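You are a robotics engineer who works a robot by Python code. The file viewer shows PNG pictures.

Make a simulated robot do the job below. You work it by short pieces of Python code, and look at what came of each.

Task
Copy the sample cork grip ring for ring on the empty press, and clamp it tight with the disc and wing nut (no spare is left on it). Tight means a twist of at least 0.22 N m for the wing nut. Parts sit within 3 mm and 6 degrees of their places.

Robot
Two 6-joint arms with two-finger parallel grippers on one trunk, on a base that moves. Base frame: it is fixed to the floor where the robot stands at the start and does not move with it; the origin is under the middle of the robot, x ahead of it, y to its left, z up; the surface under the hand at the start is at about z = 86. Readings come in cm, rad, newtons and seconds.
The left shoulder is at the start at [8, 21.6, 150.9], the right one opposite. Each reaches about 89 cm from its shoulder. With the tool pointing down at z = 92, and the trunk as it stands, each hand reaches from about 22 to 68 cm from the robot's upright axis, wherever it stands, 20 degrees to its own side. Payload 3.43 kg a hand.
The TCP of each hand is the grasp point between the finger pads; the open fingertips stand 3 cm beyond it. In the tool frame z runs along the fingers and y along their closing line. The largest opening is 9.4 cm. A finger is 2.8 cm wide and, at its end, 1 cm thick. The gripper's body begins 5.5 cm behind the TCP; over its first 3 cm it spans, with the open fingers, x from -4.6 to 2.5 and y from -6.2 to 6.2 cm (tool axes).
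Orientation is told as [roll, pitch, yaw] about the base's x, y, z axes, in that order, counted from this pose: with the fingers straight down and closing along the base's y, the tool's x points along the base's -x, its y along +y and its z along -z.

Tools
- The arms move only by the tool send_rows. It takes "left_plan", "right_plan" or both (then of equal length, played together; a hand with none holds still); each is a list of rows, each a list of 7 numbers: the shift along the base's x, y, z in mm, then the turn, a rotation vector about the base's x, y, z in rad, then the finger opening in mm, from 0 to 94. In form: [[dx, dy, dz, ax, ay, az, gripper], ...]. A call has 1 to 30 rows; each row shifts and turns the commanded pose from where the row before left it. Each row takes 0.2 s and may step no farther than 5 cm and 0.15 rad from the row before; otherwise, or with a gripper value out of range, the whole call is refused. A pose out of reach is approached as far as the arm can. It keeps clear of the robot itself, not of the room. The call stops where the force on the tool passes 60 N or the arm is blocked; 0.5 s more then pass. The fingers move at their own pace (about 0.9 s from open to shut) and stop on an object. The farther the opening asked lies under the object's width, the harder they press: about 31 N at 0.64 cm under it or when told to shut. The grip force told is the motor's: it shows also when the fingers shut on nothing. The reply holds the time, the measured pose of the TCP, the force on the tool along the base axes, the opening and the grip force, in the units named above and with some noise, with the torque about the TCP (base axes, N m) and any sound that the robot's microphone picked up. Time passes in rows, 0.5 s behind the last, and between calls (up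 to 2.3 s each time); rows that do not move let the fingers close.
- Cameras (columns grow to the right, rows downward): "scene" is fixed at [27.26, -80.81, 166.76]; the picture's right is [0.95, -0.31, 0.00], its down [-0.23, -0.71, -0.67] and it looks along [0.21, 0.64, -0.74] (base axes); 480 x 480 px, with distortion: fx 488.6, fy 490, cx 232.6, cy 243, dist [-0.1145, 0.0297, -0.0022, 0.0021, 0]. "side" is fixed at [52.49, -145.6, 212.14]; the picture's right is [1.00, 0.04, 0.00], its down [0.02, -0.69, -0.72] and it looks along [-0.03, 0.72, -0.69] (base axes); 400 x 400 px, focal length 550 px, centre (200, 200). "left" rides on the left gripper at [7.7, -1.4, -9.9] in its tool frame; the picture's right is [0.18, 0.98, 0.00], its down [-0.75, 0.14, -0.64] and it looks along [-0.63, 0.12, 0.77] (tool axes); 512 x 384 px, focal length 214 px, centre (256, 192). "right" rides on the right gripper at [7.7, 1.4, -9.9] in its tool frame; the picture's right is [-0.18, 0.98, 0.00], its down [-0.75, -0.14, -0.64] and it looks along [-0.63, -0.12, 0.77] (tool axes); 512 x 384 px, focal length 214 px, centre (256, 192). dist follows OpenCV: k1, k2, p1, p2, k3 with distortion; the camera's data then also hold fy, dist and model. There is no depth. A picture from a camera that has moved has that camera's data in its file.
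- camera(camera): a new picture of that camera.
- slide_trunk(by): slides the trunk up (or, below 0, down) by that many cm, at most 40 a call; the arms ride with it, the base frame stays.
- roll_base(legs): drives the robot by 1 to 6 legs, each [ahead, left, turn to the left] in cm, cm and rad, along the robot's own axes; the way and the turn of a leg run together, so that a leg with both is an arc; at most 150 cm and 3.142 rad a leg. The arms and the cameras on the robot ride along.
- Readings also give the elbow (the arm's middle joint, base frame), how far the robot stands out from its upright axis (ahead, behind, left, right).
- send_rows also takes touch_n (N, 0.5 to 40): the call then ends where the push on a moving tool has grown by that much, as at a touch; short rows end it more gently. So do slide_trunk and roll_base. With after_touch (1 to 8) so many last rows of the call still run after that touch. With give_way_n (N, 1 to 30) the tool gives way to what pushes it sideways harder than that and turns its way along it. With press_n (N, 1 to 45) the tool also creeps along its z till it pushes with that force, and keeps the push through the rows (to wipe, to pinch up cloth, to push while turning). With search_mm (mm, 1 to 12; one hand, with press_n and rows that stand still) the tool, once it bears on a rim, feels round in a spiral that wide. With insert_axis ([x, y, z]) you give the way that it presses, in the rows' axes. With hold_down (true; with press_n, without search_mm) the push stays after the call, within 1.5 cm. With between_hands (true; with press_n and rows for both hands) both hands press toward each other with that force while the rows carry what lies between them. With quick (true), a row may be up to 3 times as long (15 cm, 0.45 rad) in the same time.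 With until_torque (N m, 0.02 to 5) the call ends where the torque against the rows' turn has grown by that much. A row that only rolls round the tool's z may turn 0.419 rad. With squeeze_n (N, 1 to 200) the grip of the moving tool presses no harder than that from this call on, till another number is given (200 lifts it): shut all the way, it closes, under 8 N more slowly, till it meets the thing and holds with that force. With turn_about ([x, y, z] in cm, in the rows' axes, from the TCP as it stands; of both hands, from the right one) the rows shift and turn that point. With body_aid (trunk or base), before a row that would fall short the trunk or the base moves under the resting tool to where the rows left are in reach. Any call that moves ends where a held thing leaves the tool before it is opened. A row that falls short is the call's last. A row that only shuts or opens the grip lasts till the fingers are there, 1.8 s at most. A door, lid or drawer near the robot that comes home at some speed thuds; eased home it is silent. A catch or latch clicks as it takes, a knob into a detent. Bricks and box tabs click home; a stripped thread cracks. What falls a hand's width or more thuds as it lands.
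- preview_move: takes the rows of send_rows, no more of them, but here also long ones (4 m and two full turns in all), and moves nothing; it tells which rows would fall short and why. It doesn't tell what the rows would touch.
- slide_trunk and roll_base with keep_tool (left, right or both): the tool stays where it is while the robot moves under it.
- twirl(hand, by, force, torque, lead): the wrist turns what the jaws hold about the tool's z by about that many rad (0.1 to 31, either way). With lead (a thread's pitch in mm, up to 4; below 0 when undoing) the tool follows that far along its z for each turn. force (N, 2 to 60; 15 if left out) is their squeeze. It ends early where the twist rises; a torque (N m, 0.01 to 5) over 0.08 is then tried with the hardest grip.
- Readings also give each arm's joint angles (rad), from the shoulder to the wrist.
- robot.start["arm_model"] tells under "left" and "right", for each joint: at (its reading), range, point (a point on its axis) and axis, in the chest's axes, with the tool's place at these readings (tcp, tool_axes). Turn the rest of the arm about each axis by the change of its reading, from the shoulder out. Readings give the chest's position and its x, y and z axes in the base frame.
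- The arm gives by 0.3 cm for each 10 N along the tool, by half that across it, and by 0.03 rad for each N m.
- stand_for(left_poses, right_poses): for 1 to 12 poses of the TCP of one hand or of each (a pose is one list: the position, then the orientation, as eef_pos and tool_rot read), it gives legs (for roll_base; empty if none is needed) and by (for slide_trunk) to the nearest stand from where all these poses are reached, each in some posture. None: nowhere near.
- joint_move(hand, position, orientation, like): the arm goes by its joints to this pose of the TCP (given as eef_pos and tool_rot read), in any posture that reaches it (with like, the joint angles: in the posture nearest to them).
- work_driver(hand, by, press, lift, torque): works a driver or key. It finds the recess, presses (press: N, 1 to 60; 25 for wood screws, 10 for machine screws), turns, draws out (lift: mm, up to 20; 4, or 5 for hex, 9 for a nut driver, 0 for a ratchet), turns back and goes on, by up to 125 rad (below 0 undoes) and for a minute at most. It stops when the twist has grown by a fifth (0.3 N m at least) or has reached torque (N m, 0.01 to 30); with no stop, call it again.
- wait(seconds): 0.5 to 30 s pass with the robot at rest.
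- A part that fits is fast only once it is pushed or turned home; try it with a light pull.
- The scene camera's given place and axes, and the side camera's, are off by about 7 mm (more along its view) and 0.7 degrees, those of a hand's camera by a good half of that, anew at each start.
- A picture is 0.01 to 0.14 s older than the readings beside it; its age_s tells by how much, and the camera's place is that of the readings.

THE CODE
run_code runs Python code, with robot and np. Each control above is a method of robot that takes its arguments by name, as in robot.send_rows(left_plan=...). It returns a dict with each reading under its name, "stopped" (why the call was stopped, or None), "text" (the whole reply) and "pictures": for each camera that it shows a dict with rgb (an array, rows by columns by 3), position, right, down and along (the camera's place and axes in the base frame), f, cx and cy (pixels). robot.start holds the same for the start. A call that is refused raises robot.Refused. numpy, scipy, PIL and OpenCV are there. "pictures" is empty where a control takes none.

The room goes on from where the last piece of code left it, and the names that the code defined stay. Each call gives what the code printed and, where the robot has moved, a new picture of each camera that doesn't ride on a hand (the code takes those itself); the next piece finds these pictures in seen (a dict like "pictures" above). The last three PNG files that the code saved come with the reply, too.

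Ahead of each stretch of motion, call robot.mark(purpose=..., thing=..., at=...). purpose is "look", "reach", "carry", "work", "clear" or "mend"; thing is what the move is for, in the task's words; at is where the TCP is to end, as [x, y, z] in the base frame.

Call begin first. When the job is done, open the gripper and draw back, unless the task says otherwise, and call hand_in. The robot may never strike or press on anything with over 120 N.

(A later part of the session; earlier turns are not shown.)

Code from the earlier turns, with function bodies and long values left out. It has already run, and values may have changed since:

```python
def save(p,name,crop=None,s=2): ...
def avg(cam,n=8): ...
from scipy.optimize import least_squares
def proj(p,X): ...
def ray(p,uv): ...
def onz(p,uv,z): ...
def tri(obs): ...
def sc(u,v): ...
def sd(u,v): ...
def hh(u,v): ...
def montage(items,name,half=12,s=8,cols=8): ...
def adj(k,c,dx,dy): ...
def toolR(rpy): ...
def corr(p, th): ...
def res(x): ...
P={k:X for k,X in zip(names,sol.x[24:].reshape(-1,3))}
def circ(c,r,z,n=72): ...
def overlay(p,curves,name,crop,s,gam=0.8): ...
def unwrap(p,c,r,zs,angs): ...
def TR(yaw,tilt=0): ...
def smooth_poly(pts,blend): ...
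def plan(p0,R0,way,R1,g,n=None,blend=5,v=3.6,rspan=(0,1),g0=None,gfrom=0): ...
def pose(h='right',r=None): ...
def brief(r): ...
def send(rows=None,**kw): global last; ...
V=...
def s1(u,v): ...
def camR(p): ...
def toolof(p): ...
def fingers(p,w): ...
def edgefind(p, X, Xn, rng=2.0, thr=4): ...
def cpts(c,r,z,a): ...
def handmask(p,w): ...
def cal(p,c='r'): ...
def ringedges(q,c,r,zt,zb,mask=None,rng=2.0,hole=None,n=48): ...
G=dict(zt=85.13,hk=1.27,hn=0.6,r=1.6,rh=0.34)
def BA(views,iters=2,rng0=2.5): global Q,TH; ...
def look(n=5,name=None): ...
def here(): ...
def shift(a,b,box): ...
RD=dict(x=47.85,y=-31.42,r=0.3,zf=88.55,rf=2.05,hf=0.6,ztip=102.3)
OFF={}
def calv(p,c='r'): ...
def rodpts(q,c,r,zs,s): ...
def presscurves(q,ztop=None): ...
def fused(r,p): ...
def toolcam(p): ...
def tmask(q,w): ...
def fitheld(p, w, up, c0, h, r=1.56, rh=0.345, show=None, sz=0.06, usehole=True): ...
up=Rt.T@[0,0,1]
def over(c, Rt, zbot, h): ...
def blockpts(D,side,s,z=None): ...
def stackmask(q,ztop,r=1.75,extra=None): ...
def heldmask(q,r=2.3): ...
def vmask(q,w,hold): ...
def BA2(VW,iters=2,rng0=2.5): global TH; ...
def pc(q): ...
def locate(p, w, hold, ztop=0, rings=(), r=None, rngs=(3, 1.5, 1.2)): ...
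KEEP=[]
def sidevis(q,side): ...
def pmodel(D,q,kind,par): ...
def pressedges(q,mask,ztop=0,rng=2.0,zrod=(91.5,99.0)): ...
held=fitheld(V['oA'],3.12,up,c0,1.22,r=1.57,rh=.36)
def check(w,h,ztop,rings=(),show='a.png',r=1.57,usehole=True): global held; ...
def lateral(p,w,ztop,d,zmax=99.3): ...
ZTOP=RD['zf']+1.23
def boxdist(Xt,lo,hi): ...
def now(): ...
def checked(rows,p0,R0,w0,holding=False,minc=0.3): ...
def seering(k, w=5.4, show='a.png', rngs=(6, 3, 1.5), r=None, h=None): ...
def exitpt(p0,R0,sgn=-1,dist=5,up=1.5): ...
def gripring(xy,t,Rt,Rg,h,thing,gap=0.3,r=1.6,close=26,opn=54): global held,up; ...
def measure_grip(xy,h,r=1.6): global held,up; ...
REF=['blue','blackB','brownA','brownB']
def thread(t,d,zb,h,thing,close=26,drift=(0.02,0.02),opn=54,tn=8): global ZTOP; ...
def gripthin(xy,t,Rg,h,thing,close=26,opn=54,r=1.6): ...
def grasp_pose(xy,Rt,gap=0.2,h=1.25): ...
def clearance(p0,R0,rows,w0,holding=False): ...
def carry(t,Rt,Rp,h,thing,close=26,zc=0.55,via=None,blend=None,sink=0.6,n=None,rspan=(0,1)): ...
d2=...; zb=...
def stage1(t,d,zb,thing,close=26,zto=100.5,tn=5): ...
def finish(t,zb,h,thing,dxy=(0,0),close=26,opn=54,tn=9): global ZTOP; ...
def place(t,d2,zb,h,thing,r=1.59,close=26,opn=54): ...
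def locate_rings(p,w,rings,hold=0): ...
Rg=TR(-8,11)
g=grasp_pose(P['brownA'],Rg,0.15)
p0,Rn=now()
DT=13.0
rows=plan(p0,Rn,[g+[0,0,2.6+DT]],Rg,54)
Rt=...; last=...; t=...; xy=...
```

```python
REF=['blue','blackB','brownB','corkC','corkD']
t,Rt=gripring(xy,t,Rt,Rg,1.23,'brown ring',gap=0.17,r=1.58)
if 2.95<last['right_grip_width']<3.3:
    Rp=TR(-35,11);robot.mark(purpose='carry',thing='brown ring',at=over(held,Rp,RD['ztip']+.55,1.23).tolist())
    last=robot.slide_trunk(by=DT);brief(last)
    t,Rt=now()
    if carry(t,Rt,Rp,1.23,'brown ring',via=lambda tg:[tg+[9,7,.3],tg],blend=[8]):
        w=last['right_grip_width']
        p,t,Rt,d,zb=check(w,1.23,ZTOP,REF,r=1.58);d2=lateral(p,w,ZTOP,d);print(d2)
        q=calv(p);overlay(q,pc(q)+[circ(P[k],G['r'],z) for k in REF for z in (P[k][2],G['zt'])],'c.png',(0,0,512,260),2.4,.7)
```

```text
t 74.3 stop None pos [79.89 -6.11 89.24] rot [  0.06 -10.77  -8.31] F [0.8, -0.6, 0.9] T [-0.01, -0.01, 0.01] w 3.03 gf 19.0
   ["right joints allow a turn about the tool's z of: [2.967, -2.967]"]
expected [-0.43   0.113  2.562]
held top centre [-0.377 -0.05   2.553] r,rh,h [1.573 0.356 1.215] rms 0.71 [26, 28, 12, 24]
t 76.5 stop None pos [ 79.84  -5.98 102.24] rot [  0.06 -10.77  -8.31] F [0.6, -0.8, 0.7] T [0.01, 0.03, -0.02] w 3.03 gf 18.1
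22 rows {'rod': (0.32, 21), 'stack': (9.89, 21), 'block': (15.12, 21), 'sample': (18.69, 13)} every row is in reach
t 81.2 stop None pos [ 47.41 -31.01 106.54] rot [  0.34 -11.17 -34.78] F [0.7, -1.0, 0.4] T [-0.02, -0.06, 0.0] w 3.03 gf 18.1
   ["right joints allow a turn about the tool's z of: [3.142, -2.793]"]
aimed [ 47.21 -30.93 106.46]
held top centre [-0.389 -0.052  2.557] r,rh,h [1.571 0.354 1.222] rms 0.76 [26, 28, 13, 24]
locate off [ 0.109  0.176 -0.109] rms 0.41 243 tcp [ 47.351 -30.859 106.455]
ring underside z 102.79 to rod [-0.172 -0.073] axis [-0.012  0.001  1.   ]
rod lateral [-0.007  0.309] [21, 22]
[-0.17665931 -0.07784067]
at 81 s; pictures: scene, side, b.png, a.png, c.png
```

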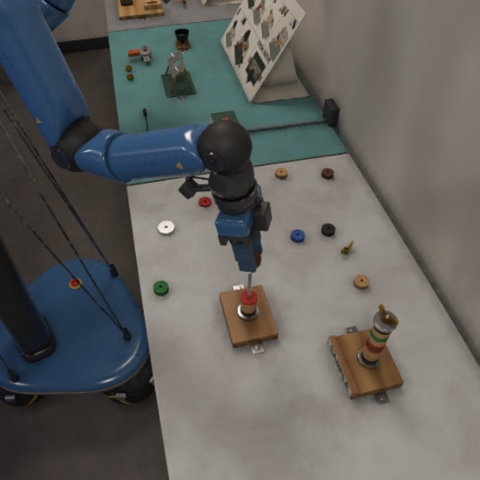

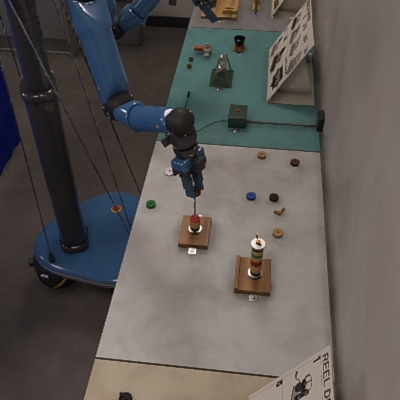

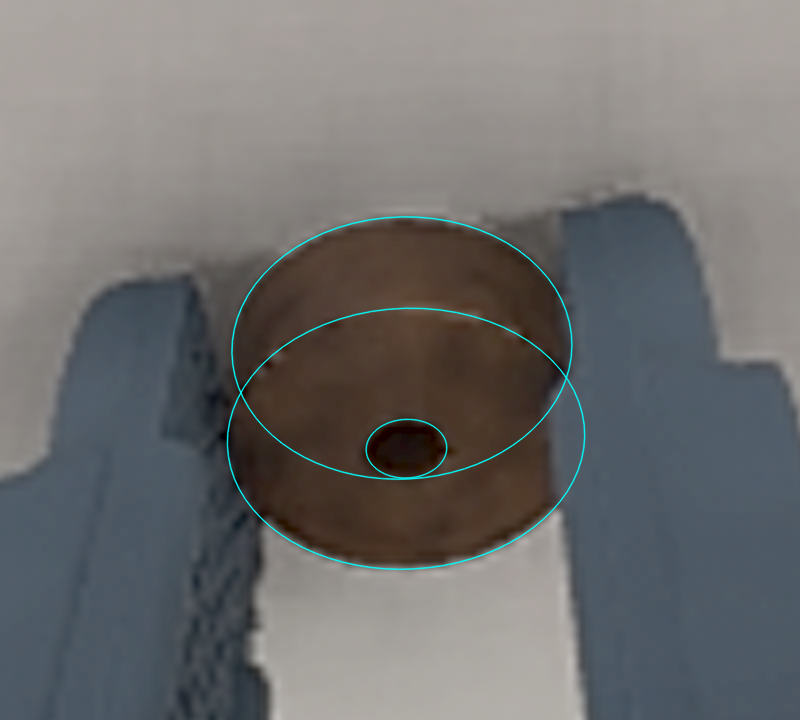

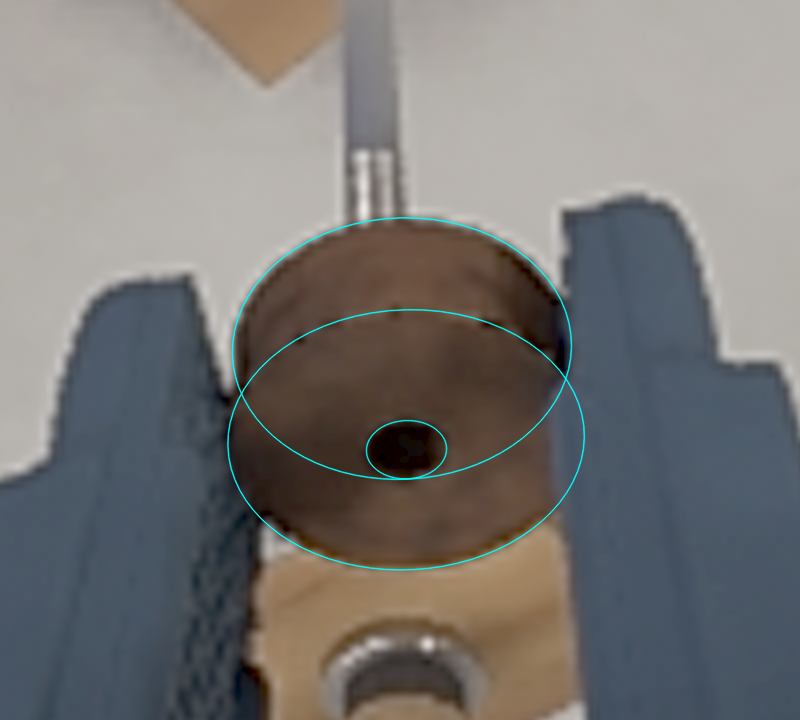

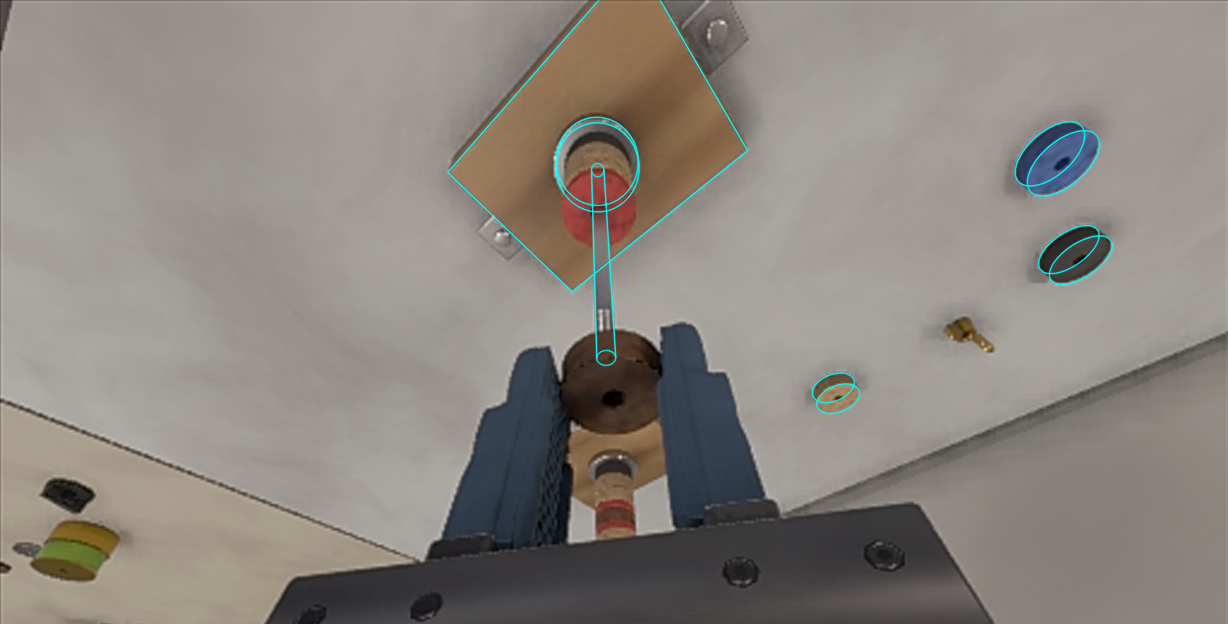

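```python
ok=place(t,d2,zb,1.23,'brown ring',r=1.58);print(ok,ZTOP)
```

```text
t 83.8 stop None pos [ 47.17 -31.05 104.41] rot [  0.4  -11.34 -34.78] F [-0.6, -1.2, 0.8] T [-0.05, 0.03, 0.02] w 3.03 gf 18.4
   ["right joints allow a turn about the tool's z of: [3.142, -2.793]"]
held top centre [-0.42  -0.056  2.563] r,rh,h [1.561 0.36  1.251] rms 0.7 [26, 28, 14]
locate off [ 0.205  0.098 -0.059] rms 0.44 216 tcp [ 47.196 -30.865 104.231]
ring underside z 100.57 to rod [-0.036 -0.043] axis [-0.01   0.003  1.   ]
rod lateral [-0.008  0.313] [16, 18]
mid offset [-0.04091587 -0.04826918]
t 87.4 stop None pos [ 47.17 -31.11  97.66] rot [  0.46 -11.29 -34.78] F [1.3, 1.1, 1.3] T [0.02, -0.08, 0.0] w 3.03 gf 18.1
   ["right joints allow a turn about the tool's z of: [3.142, -2.793]"]
t 88.3 stop None pos [ 47.03 -31.08  97.61] rot [  0.46 -11.29 -34.78] F [0.0, 0.5, 0.2] T [0.01, -0.03, 0.04] w 5.43 gf 0.1
   ["right joints allow a turn about the tool's z of: [3.142, -2.793]"]
locate off [ 0.113 -0.013 -0.083] rms 0.33 164 tcp [ 47.004 -30.955  97.568]
True 93.84183221126567
at 88 s; pictures: scene, side, b.png, c.png
```

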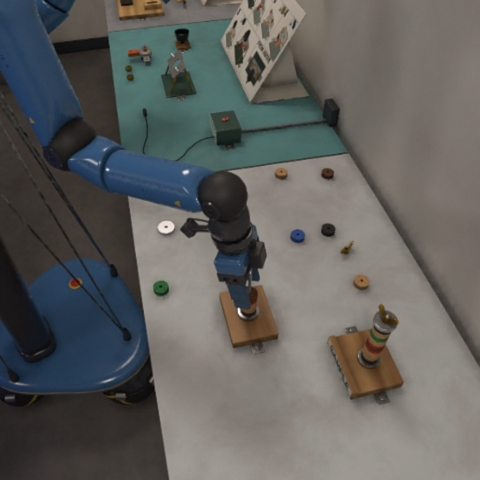

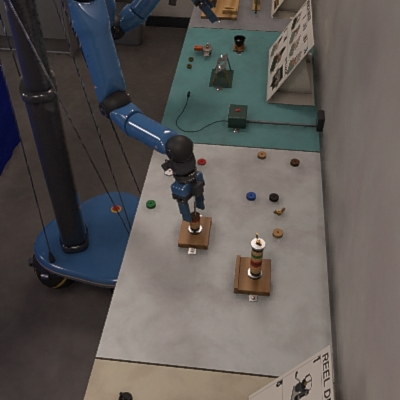

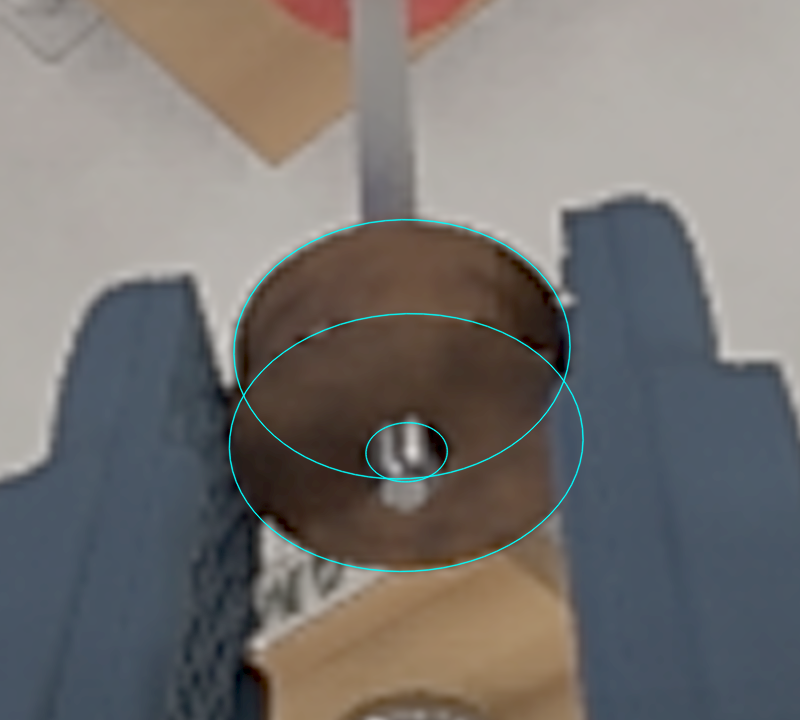

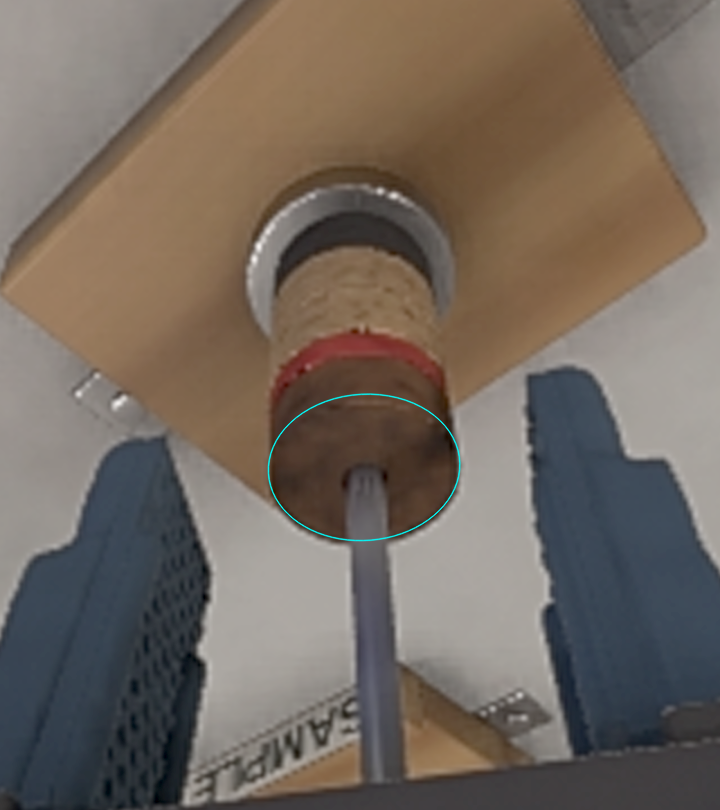

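```python
def fit_top(p,w,r=1.59):
    global ZTOP
    q=calv(p);mask=vmask(q,w,0)|stackmask(q,0);c=np.array([RD['x'],RD['y']]);d=q['position'][:2]-c;a0=np.arctan2(d[1],d[0]);x=np.r_[0,0,ZTOP]
    for rng in(3,1.5):
        E=[]
        for a in (a0+np.pi+np.linspace(-1.4,1.4,40),):
            e,nr,ok=edgefind(q,cpts(c+x[:2],r,x[2],a),cpts(c+x[:2],r,x[2],a+.01),rng);ok&=mask[e[:,1].round().astype(int),e[:,0].round().astype(int)]==0;E.append((a[ok],e[ok],nr[ok]))
        x=least_squares(lambda x:np.concatenate([(((proj(q,cpts(c+x[:2],r,x[2],a))-e)*nr).sum(1)+.2)/.4 for a,e,nr in E]+[x[:2]/.01]),x,loss='soft_l1').x
    print('stack top',x.round(3),'model',round(ZTOP,2));return x[2]
z=fit_top(KEEP[-1],5.43)
if abs(z-ZTOP)<.4: ZTOP=(z+ZTOP)/2+.05
Rg=TR(-30,3.5);g=grasp_pose(P['redB'],Rg,0.1,0.6)
p0,Rn=now()
rows=plan(p0,Rn,[exitpt(p0,Rn,-1,6,2.2),g+[-1,-5,8],g+[0,0,2.2]],Rg,54,blend=[3,5],rspan=(0.15,.9))
if checked(rows,p0,Rn,5.4,minc=0.15):
    robot.mark(purpose='reach',thing='red ring',at=g.tolist());send(rows)
    xy,t,Rt,good=seering('redB');print(t,g)
```

```text
stack top [-2.0000e-03 -0.0000e+00  9.4005e+01] model 93.84
15 rows {'rod': (0.48, 0), 'stack': (0.96, 0), 'block': (6.66, 0), 'sample': (15.23, 0)} every row is in reach
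t 91.6 stop None pos [48.81  3.   91.31] rot [ -0.29  -3.55 -29.97] F [0.0, 0.0, 0.2] T [-0.03, -0.02, -0.01] w 5.43 gf 0.1
   ["right joints allow a turn about the tool's z of: [2.443, -3.491]"]
redB at [48.926  2.672  1.596] was [49.    2.85] rms 0.46 49
[48.78302584  3.08533091 91.37770731] [48.63337635  3.11509559 89.17498183]
at 92 s; pictures: scene, side, a.png
```

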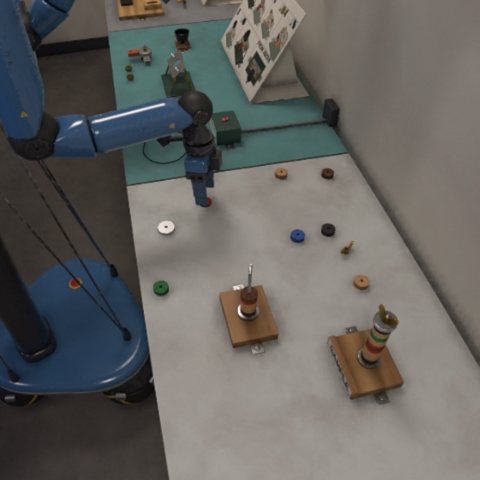

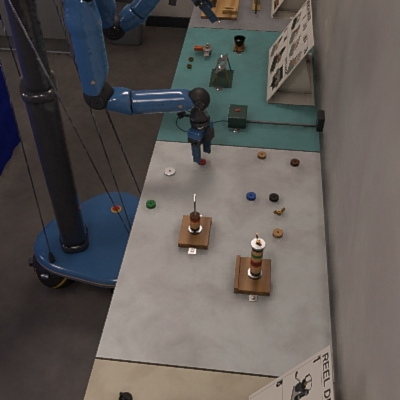

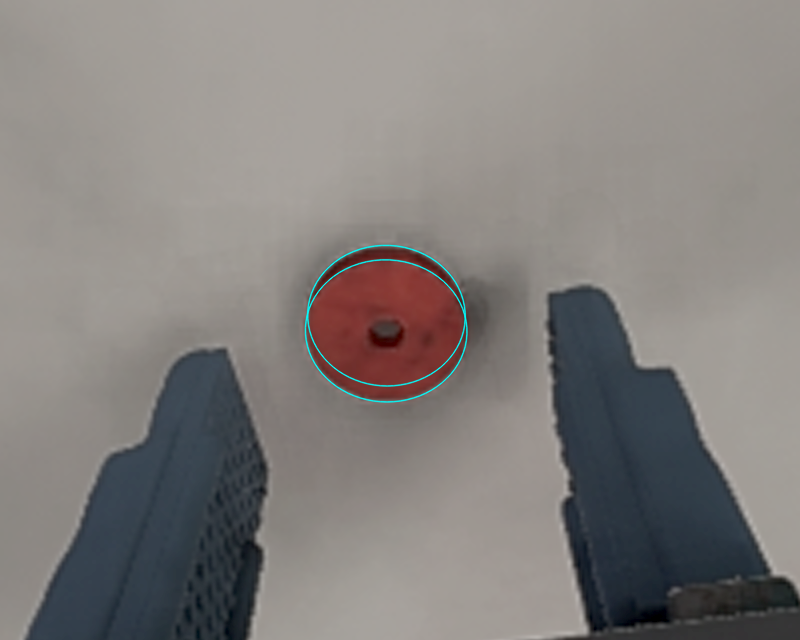

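```python
ZTOP=94.0
t,Rt=gripthin(xy,t,Rg,0.6,'red ring');print(t)
if 2.95<last['right_grip_width']<3.3:
    if carry(t,Rt,TR(-35,3.5),0.58,'red ring',via=lambda tg:[t+[0,-1,6],tg+[.8,7,.2],tg]):
        w=last['right_grip_width']
        p,t,Rt,d,zb=check(w,0.57,ZTOP,REF,r=1.59);d2=lateral(p,w,ZTOP,d);print(d2)
```

```text
t 95.7 stop None pos [48.53  2.77 89.11] rot [ -0.11  -3.44 -30.02] F [-0.2, -0.2, 1.1] T [-0.02, -0.01, 0.03] w 3.11 gf 24.0
   ["right joints allow a turn about the tool's z of: [2.443, -3.491]", 'a touch in row 9; it went on from row 11']
touch expected at 89.07498182934394
expected [-0.316  0.144  3.017]
held top centre [-0.315 -0.052  3.019] r,rh,h [1.579 0.355 0.585] rms 0.76 [27, 28, 15, 24]
[48.43113312  2.80581646 89.15470213]
22 rows {'rod': (0.16, 21), 'stack': (8.6, 21), 'block': (13.93, 11), 'sample': (19.03, 21)} every row is in reach
t 100.4 stop None pos [ 47.73 -31.03 106.3 ] rot [  0.17  -3.61 -34.61] F [0.3, -0.2, -0.7] T [0.02, 0.01, -0.03] w 3.11 gf 24.7
   ["right joints allow a turn about the tool's z of: [3.142, -2.793]"]
aimed [ 47.5  -31.14 106.37]
held top centre [-0.316 -0.049  3.02 ] r,rh,h [1.575 0.373 0.581] rms 0.85 [26, 28, 8, 22]
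locate off [ 0.127  0.092 -0.02 ] rms 0.41 215 tcp [ 47.75  -30.956 106.216]
ring underside z 102.65 to rod [-0.253 -0.182] axis [-0.004 -0.002  1.   ]
rod lateral [-0.011  0.311] [12, 12]
[-0.26171396 -0.18981574]
at 100 s; pictures: scene, side, b.png, a.png
```

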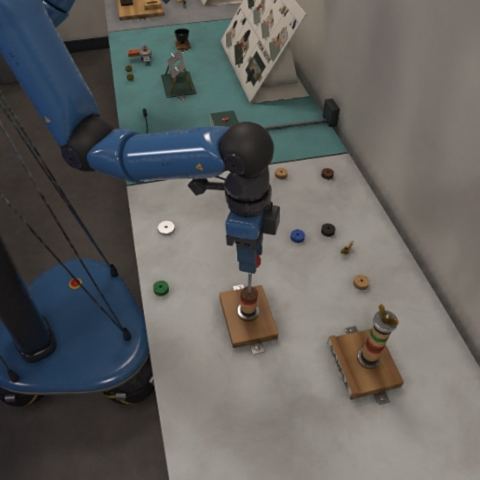

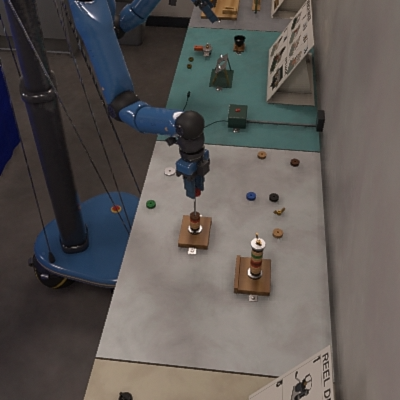

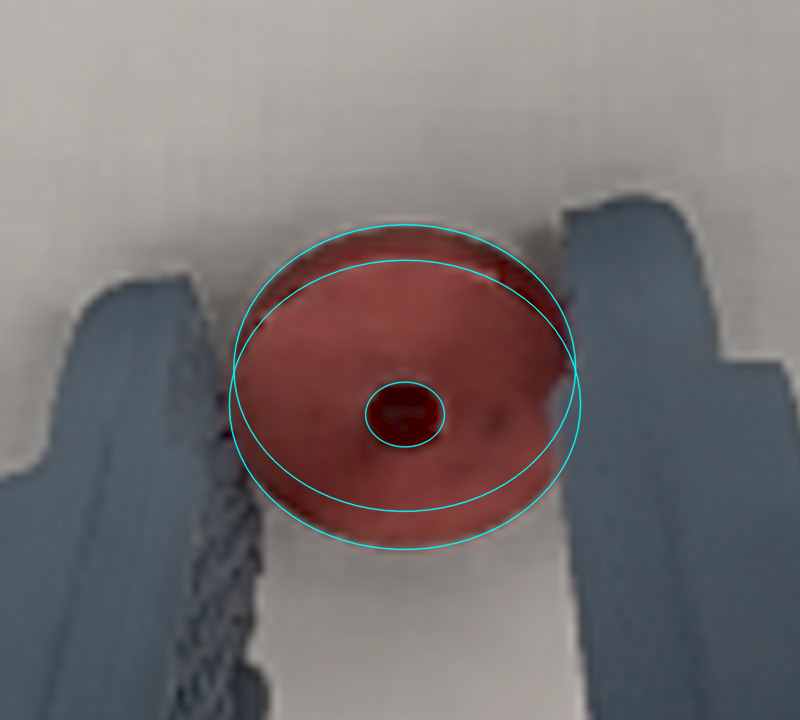

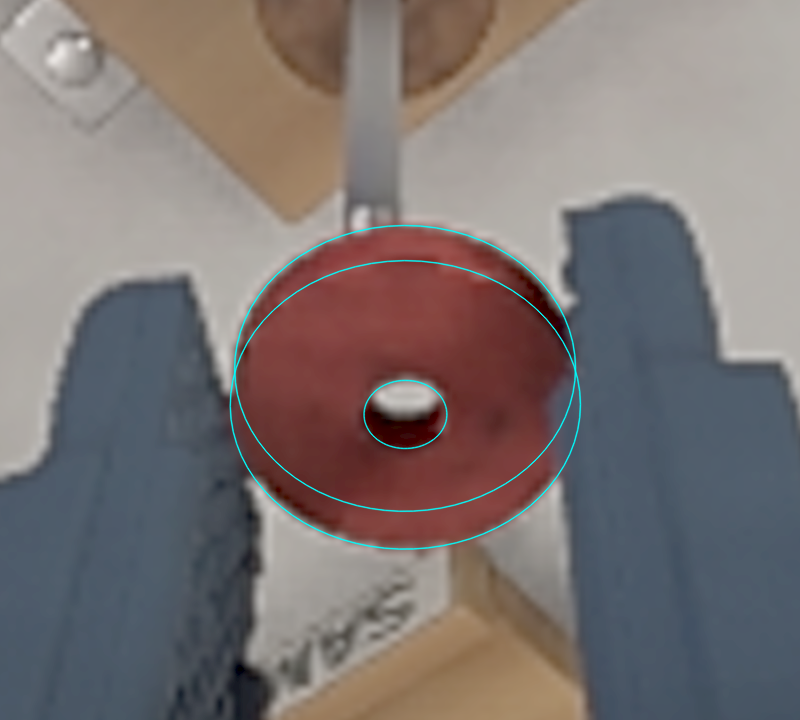

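```python
def align(t,d,zb,h,r=1.59,close=26,thr=0.2,ref=None):
    w=last['right_grip_width']
    for i in range(2):
        if np.linalg.norm(d)<thr: break
        dz=max(0,(zb-RD['ztip'])*10-3.2)
        send([[d[0]*5.5,d[1]*5.5,-dz*.4,0,0,0,close],[d[0]*3.5,d[1]*3.5,-dz*.6,0,0,0,close]])
        p,t,Rt,d,zb=check(w,h,ZTOP,REF,r=r);d=lateral(p,w,ZTOP,d);print('aligned',d)
    return t,d,zb
t,d2,zb=align(t,d2,zb,0.57)
if np.linalg.norm(d2)<.2:
    ok=place(t,d2,zb,0.6,'red ring');print(ok)
    if ok: z=fit_top(KEEP[-1],5.4)
```

```text
t 100.9 stop None pos [ 47.42 -31.16 106.23] rot [  0.17  -3.61 -34.61] F [-0.1, -0.2, 0.6] T [0.0, -0.01, 0.0] w 3.11 gf 24.1
   ["right joints allow a turn about the tool's z of: [3.142, -2.793]"]
held top centre [-0.314 -0.049  3.02 ] r,rh,h [1.574 0.372 0.58 ] rms 0.82 [26, 27, 8, 22]
locate off [ 0.006  0.04  -0.098] rms 0.34 210 tcp [ 47.601 -30.99  106.223]
ring underside z 102.66 to rod [-0.107 -0.145] axis [-0.005 -0.     1.   ]
rod lateral [-0.003  0.311] [12, 12]
aligned [-0.10892399 -0.14679012]
t 103.4 stop None pos [ 47.47 -31.29 104.24] rot [  0.11  -3.44 -34.66] F [-0.3, 3.1, 1.7] T [0.07, 0.0, 0.06] w 3.11 gf 23.6
   ["right joints allow a turn about the tool's z of: [3.142, -2.793]"]
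held top centre [-0.312 -0.046  3.021] r,rh,h [1.572 0.36  0.585] rms 0.75 [26, 28, 9]
locate off [ 0.014 -0.038 -0.037] rms 0.47 209 tcp [ 47.534 -31.202 104.115]
ring underside z 100.52 to rod [-0.036  0.056] axis [-0.004 -0.003  1.   ]
no rod edges
mid offset [-0.03614527  0.05631578]
t 106.8 stop None pos [ 47.42 -31.26  97.76] rot [  0.    -3.72 -34.66] F [2.3, -0.6, 0.5] T [-0.04, -0.06, -0.03] w 3.11 gf 24.0
   ["right joints allow a turn about the tool's z of: [3.142, -2.793]"]
t 107.8 stop None pos [ 47.29 -31.2   97.77] rot [  0.    -3.72 -34.66] F [-0.1, -0.1, -0.3] T [-0.02, 0.0, 0.01] w 5.4 gf 0.1
   ["right joints allow a turn about the tool's z of: [3.142, -2.793]"]
locate off [ 0.105  0.059 -0.136] rms 0.55 178 tcp [ 47.345 -31.12   97.651]
True
stack top [-2.6000e-02 -1.4000e-02  9.4637e+01] model 94.6
at 108 s; pictures: scene, side, a.png, b.png, c.png
```

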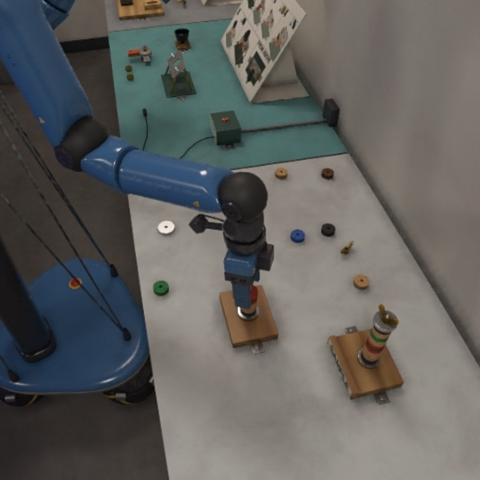

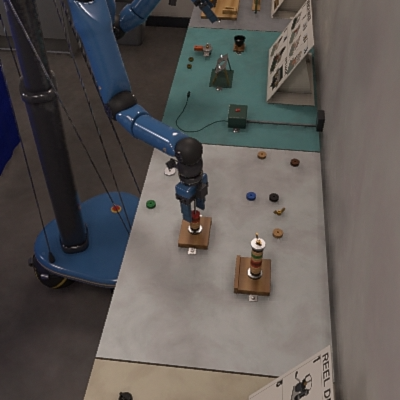

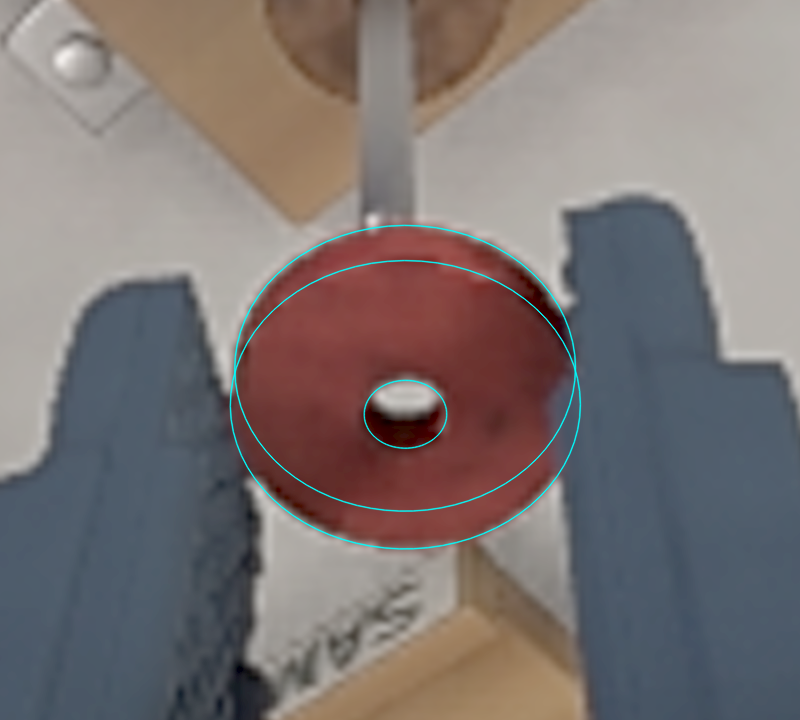

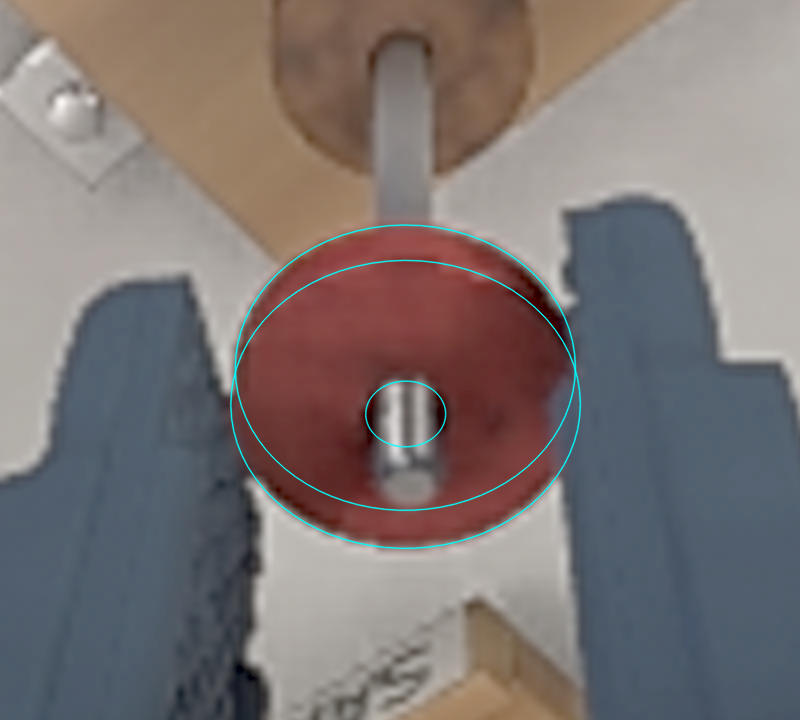

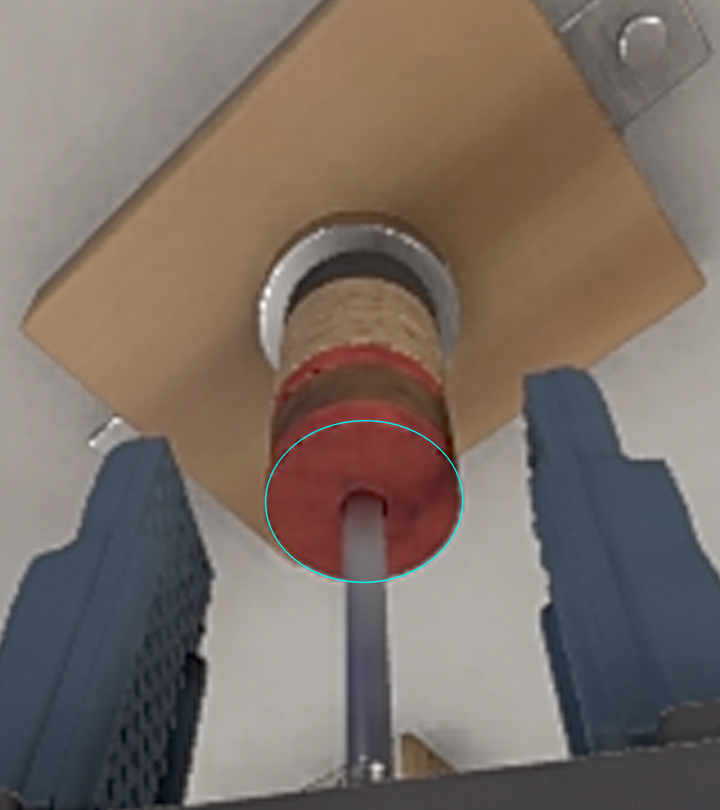

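```python
ZTOP=94.63
Rg=TR(-30,12);g=grasp_pose(P['corkC'],Rg,0.15);p0,Rn=now()
rows=plan(p0,Rn,[exitpt(p0,Rn,1,4.5,3.5),g+[0,0,2.6+DT]],Rg,54,blend=[3.5],rspan=(0.1,1))
if checked(rows,p0,Rn,5.4,minc=0.15):
    robot.mark(purpose='reach',thing='cork ring',at=g.tolist());send(rows)
    last=robot.slide_trunk(by=-DT);brief(last)
    xy,t,Rt,good=seering('corkC');print(t,robot.preview_move(right_plan=plan(t,Rt,[grasp_pose(xy,Rg,0.15)],Rg,54,n=4))['text'])
    V['nut1']=KEEP[-1];save(V['nut1'],'r.png')
```

```text
11 rows {'rod': (0.42, 0), 'stack': (0.9, 0), 'block': (6.99, 0), 'sample': (8.1, 6)} every row is in reach
t 110.5 stop None pos [ 72.49 -30.69 104.88] rot [  0.29 -11.86 -29.91] F [0.2, 0.3, -0.3] T [0.0, -0.02, -0.02] w 5.4 gf 0.0
   ["right joints allow a turn about the tool's z of: [2.967, -2.967]"]
t 112.6 stop None pos [ 72.54 -30.68  91.92] rot [  0.29 -11.86 -29.91] F [-0.2, 0.2, 0.2] T [0.01, 0.0, -0.03] w 5.4 gf 0.0
corkC at [ 73.382 -31.074   1.61 ] was [ 73.26 -31.  ] rms 0.46 49
[ 72.45096797 -30.65614904  91.88515205] every row is in reach
at 113 s; pictures: scene, side, a.png, r.png
```

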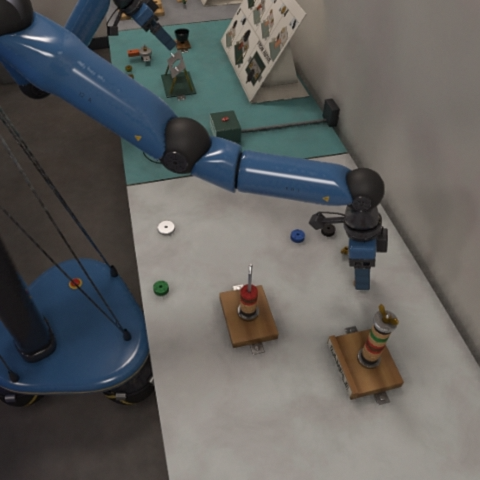

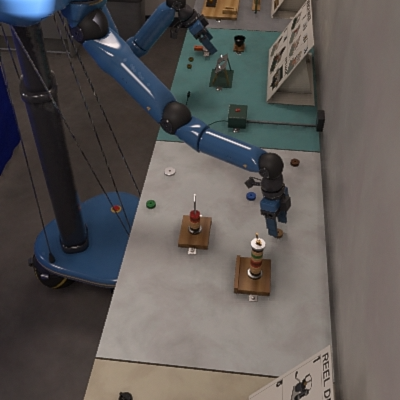

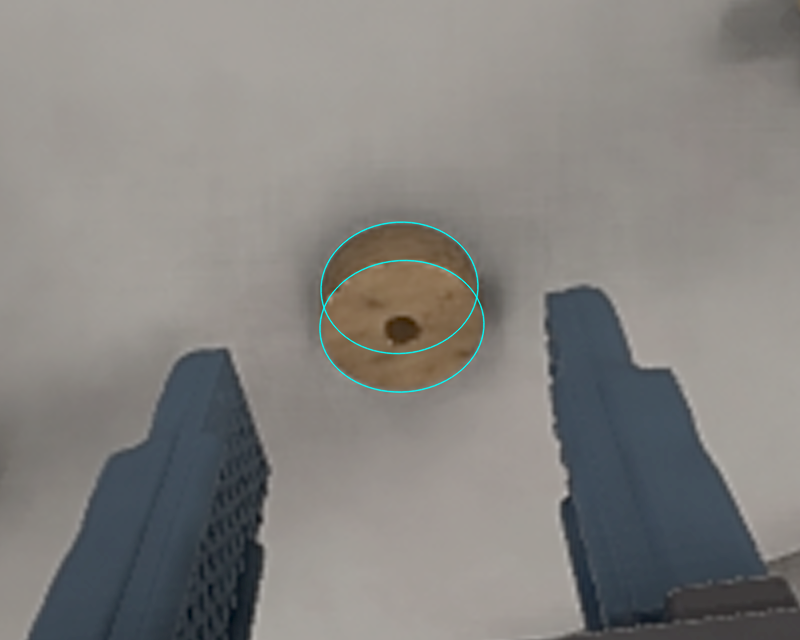

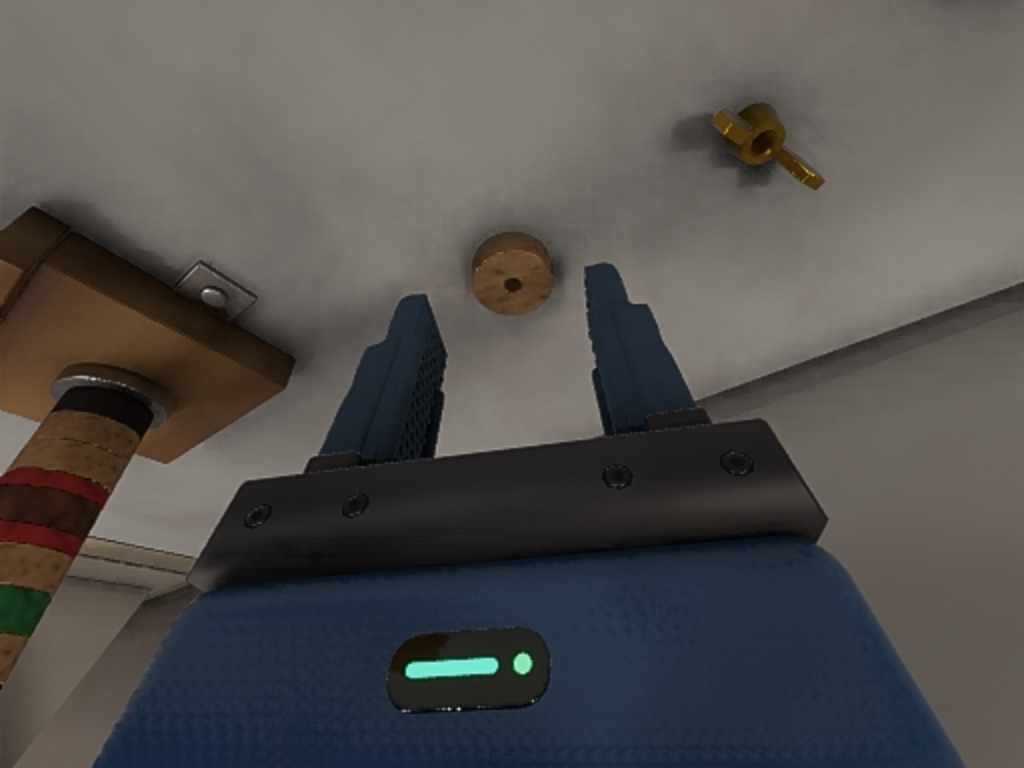

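```python
REF=['blue','blackB','brownB','corkD']
t,Rt=gripring(xy,t,Rt,Rg,1.25,'cork ring',gap=0.17,r=1.59)
V['nut2']=look(8);V['nut2r']=last
if 2.95<last['right_grip_width']<3.3:
    Rp=TR(-30,12);robot.mark(purpose='carry',thing='cork ring',at=over(held,Rp,RD['ztip']+.55,1.25).tolist())
    last=robot.slide_trunk(by=DT);brief(last)
    t,Rt=now()
    if carry(t,Rt,Rp,1.25,'cork ring',via=lambda tg:[tg+[9,0,.3],tg],blend=[8]):
        w=last['right_grip_width']
        p,t,Rt,d,zb=check(w,1.25,ZTOP,REF,r=1.58);d2=lateral(p,w,ZTOP,d);print(d2)
        t,d2,zb=align(t,d2,zb,1.25,thr=0.22)
        if np.linalg.norm(d2)<.22:
            ok=place(t,d2,zb,1.26,'cork ring');print(ok)
            if ok: z=fit_top(KEEP[-1],5.4)
```

```text
t 114.7 stop None pos [ 72.63 -30.54  89.35] rot [ -0.23 -12.03 -29.79] F [-0.5, 0.8, -0.3] T [-0.01, -0.01, -0.03] w 3.07 gf 23.7
   ["right joints allow a turn about the tool's z of: [2.967, -2.967]"]
expected [-0.415 -0.128  2.699]
held top centre [-0.298 -0.049  2.676] r,rh,h [1.57  0.332 1.222] rms 0.76 [26, 29, 15, 24]
t 116.8 stop None pos [ 72.78 -30.52 102.36] rot [ -0.23 -12.03 -29.79] F [-0.6, 0.0, 0.2] T [-0.03, 0.06, 0.0] w 3.07 gf 23.8
15 rows {'rod': (0.45, 14), 'stack': (7.99, 14), 'block': (15.26, 14), 'sample': (9.92, 3)} every row is in reach
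t 120.0 stop None pos [ 47.19 -31.1  106.69] rot [  0.23 -11.69 -29.91] F [0.1, 1.4, 0.0] T [0.0, 0.02, -0.02] w 3.07 gf 24.3
   ["right joints allow a turn about the tool's z of: [3.316, -2.618]"]
aimed [ 47.17 -31.   106.61]
held top centre [-0.329 -0.044  2.683] r,rh,h [1.554 0.35  1.275] rms 0.8 [27, 30, 13, 24]
locate off [ 0.065 -0.019 -0.112] rms 0.49 212 tcp [ 47.182 -31.028 106.635]
ring underside z 102.82 to rod [-0.03   0.027] axis [ 0.002 -0.009  1.   ]
rod lateral [-0.009  0.307] [21, 22]
[-0.0354951   0.02031727]
t 121.9 stop stopped in row 7 (right hand): the force on the tool changed by as much as was asked; the commanded pose now lies on the row's line, as far along as the tool got pos [ 47.11 -31.1  105.94] rot [ -0.06 -12.09 -29.97] F [0.4, -0.8, 0.5] T [0.01, -0.01, 0.0] w 3.07 gf 23.7
   ["right joints allow a turn about the tool's z of: [3.316, -2.618]", "stopped in row 7 (right hand): the force on the tool changed by as much as was asked; the commanded pose now lies on the row's line, as far along as the tool got"]
False
at 122 s; pictures: scene, side, b.png, a.png
```

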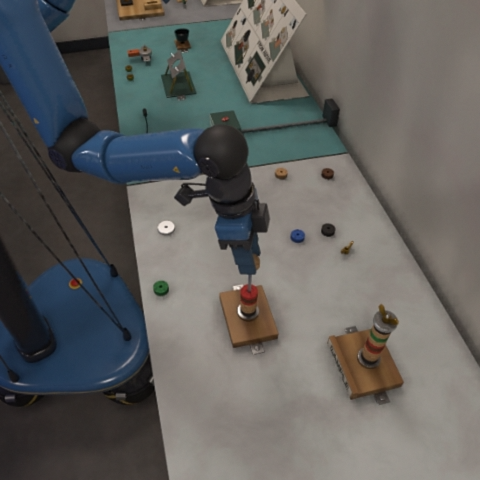

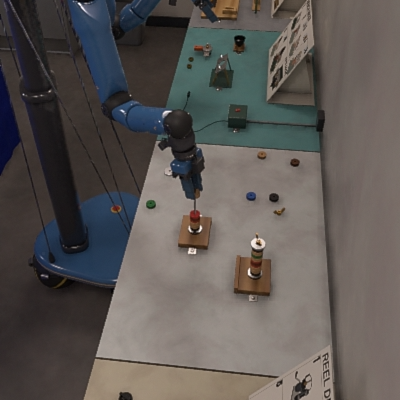

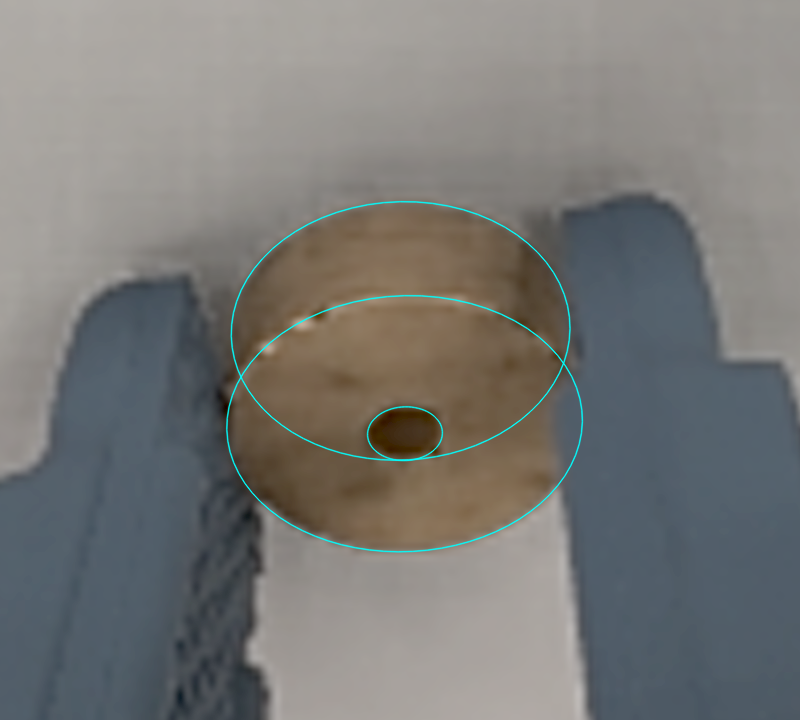

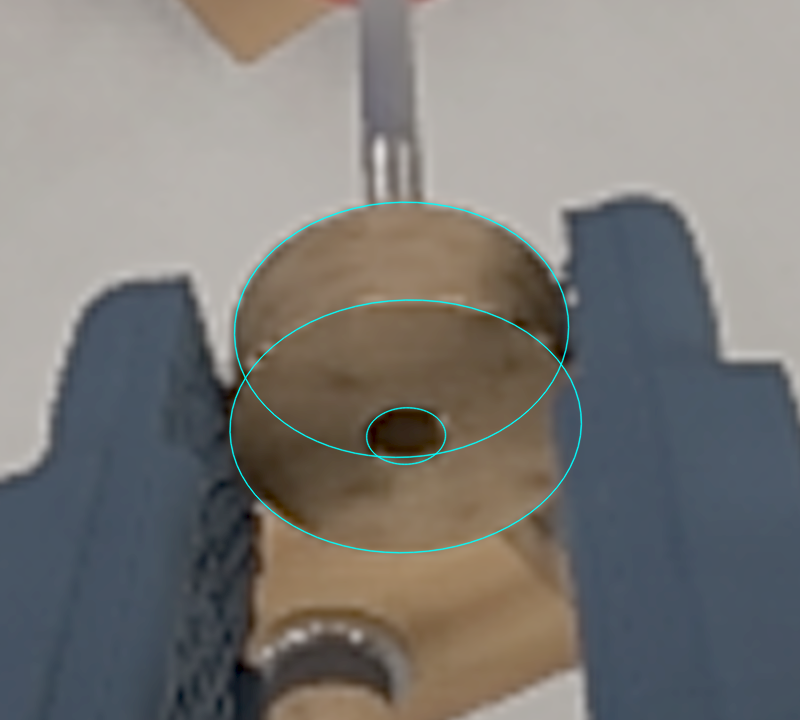

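```python
p,t,Rt,d,zb=check(3.07,1.25,ZTOP,REF,r=1.58);d2=lateral(p,3.07,ZTOP,d);print(d2)
# slide the held centre along the camera's sight line till the underside lies at the tip's height
los=held-toolcam(p)['position'];los/=-(los@up);h2=held-los*(RD['ztip']-zb);cw=t+Rt@h2;print(h2,cw,RD['x']-cw[0],RD['y']-cw[1])
```

```text
held top centre [-0.322 -0.049  2.683] r,rh,h [1.564 0.34  1.247] rms 0.93 [25, 28, 15, 24]
locate off [ 0.069  0.077 -0.099] rms 0.4 180 tcp [ 47.144 -30.924 105.944]
ring underside z 102.14 to rod [ 0.007 -0.063] axis [-0.002 -0.004  1.   ]
rod lateral [-0.005  0.31 ] [18, 17]
[ 0.00330308 -0.0667121 ]
[-0.23660184 -0.03276679  2.54866654] [ 47.78655424 -31.33268904 103.50014244] 0.0949011380731477 -0.13222689863952297
at 122 s; pictures: a.png
```

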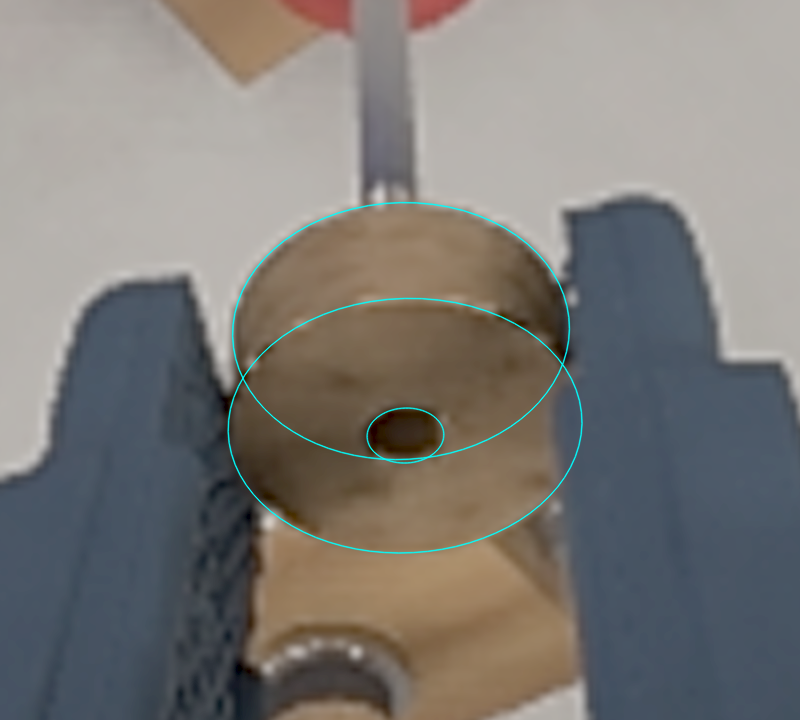

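```python
held=(held+h2)/2
robot.mark(purpose='mend',thing='cork ring',at=[47.19,-31.02,98.6])
send([[.3,-.6,0.8,0,0,0,26],[.15,-.3,0,0,0,0,26]]+[[0,0,-2,0,0,0,26]]*3+[[0,0,-2.9,0,0,0,26]]*4,touch_n=7)
p,t,Rt,d,zb=check(3.07,1.25,ZTOP,REF,r=1.58,usehole=bool(last['stopped']),show='b.png');d2=lateral(p,3.07,ZTOP,d,97.8);print(d2)
```

```text
t 124.0 stop None pos [ 47.08 -31.2  104.41] rot [ -0.06 -11.86 -30.02] F [-2.5, 1.0, 0.4] T [-0.01, 0.07, 0.0] w 3.07 gf 23.8
   ["right joints allow a turn about the tool's z of: [3.316, -2.618]"]
held top centre [-0.306 -0.029  2.622] r,rh,h [1.557 0.36  1.273] rms 0.97 [23, 28, 14]
locate off [ 0.133  0.068 -0.102] rms 0.52 179 tcp [ 47.228 -31.001 104.31 ]
ring underside z 100.56 to rod [-0.053 -0.02 ] axis [ 0.002 -0.005  1.   ]
rod lateral [-0.005  0.331] [12, 12]
[-0.05639922 -0.02381016]
at 124 s; pictures: scene, side, b.png
```

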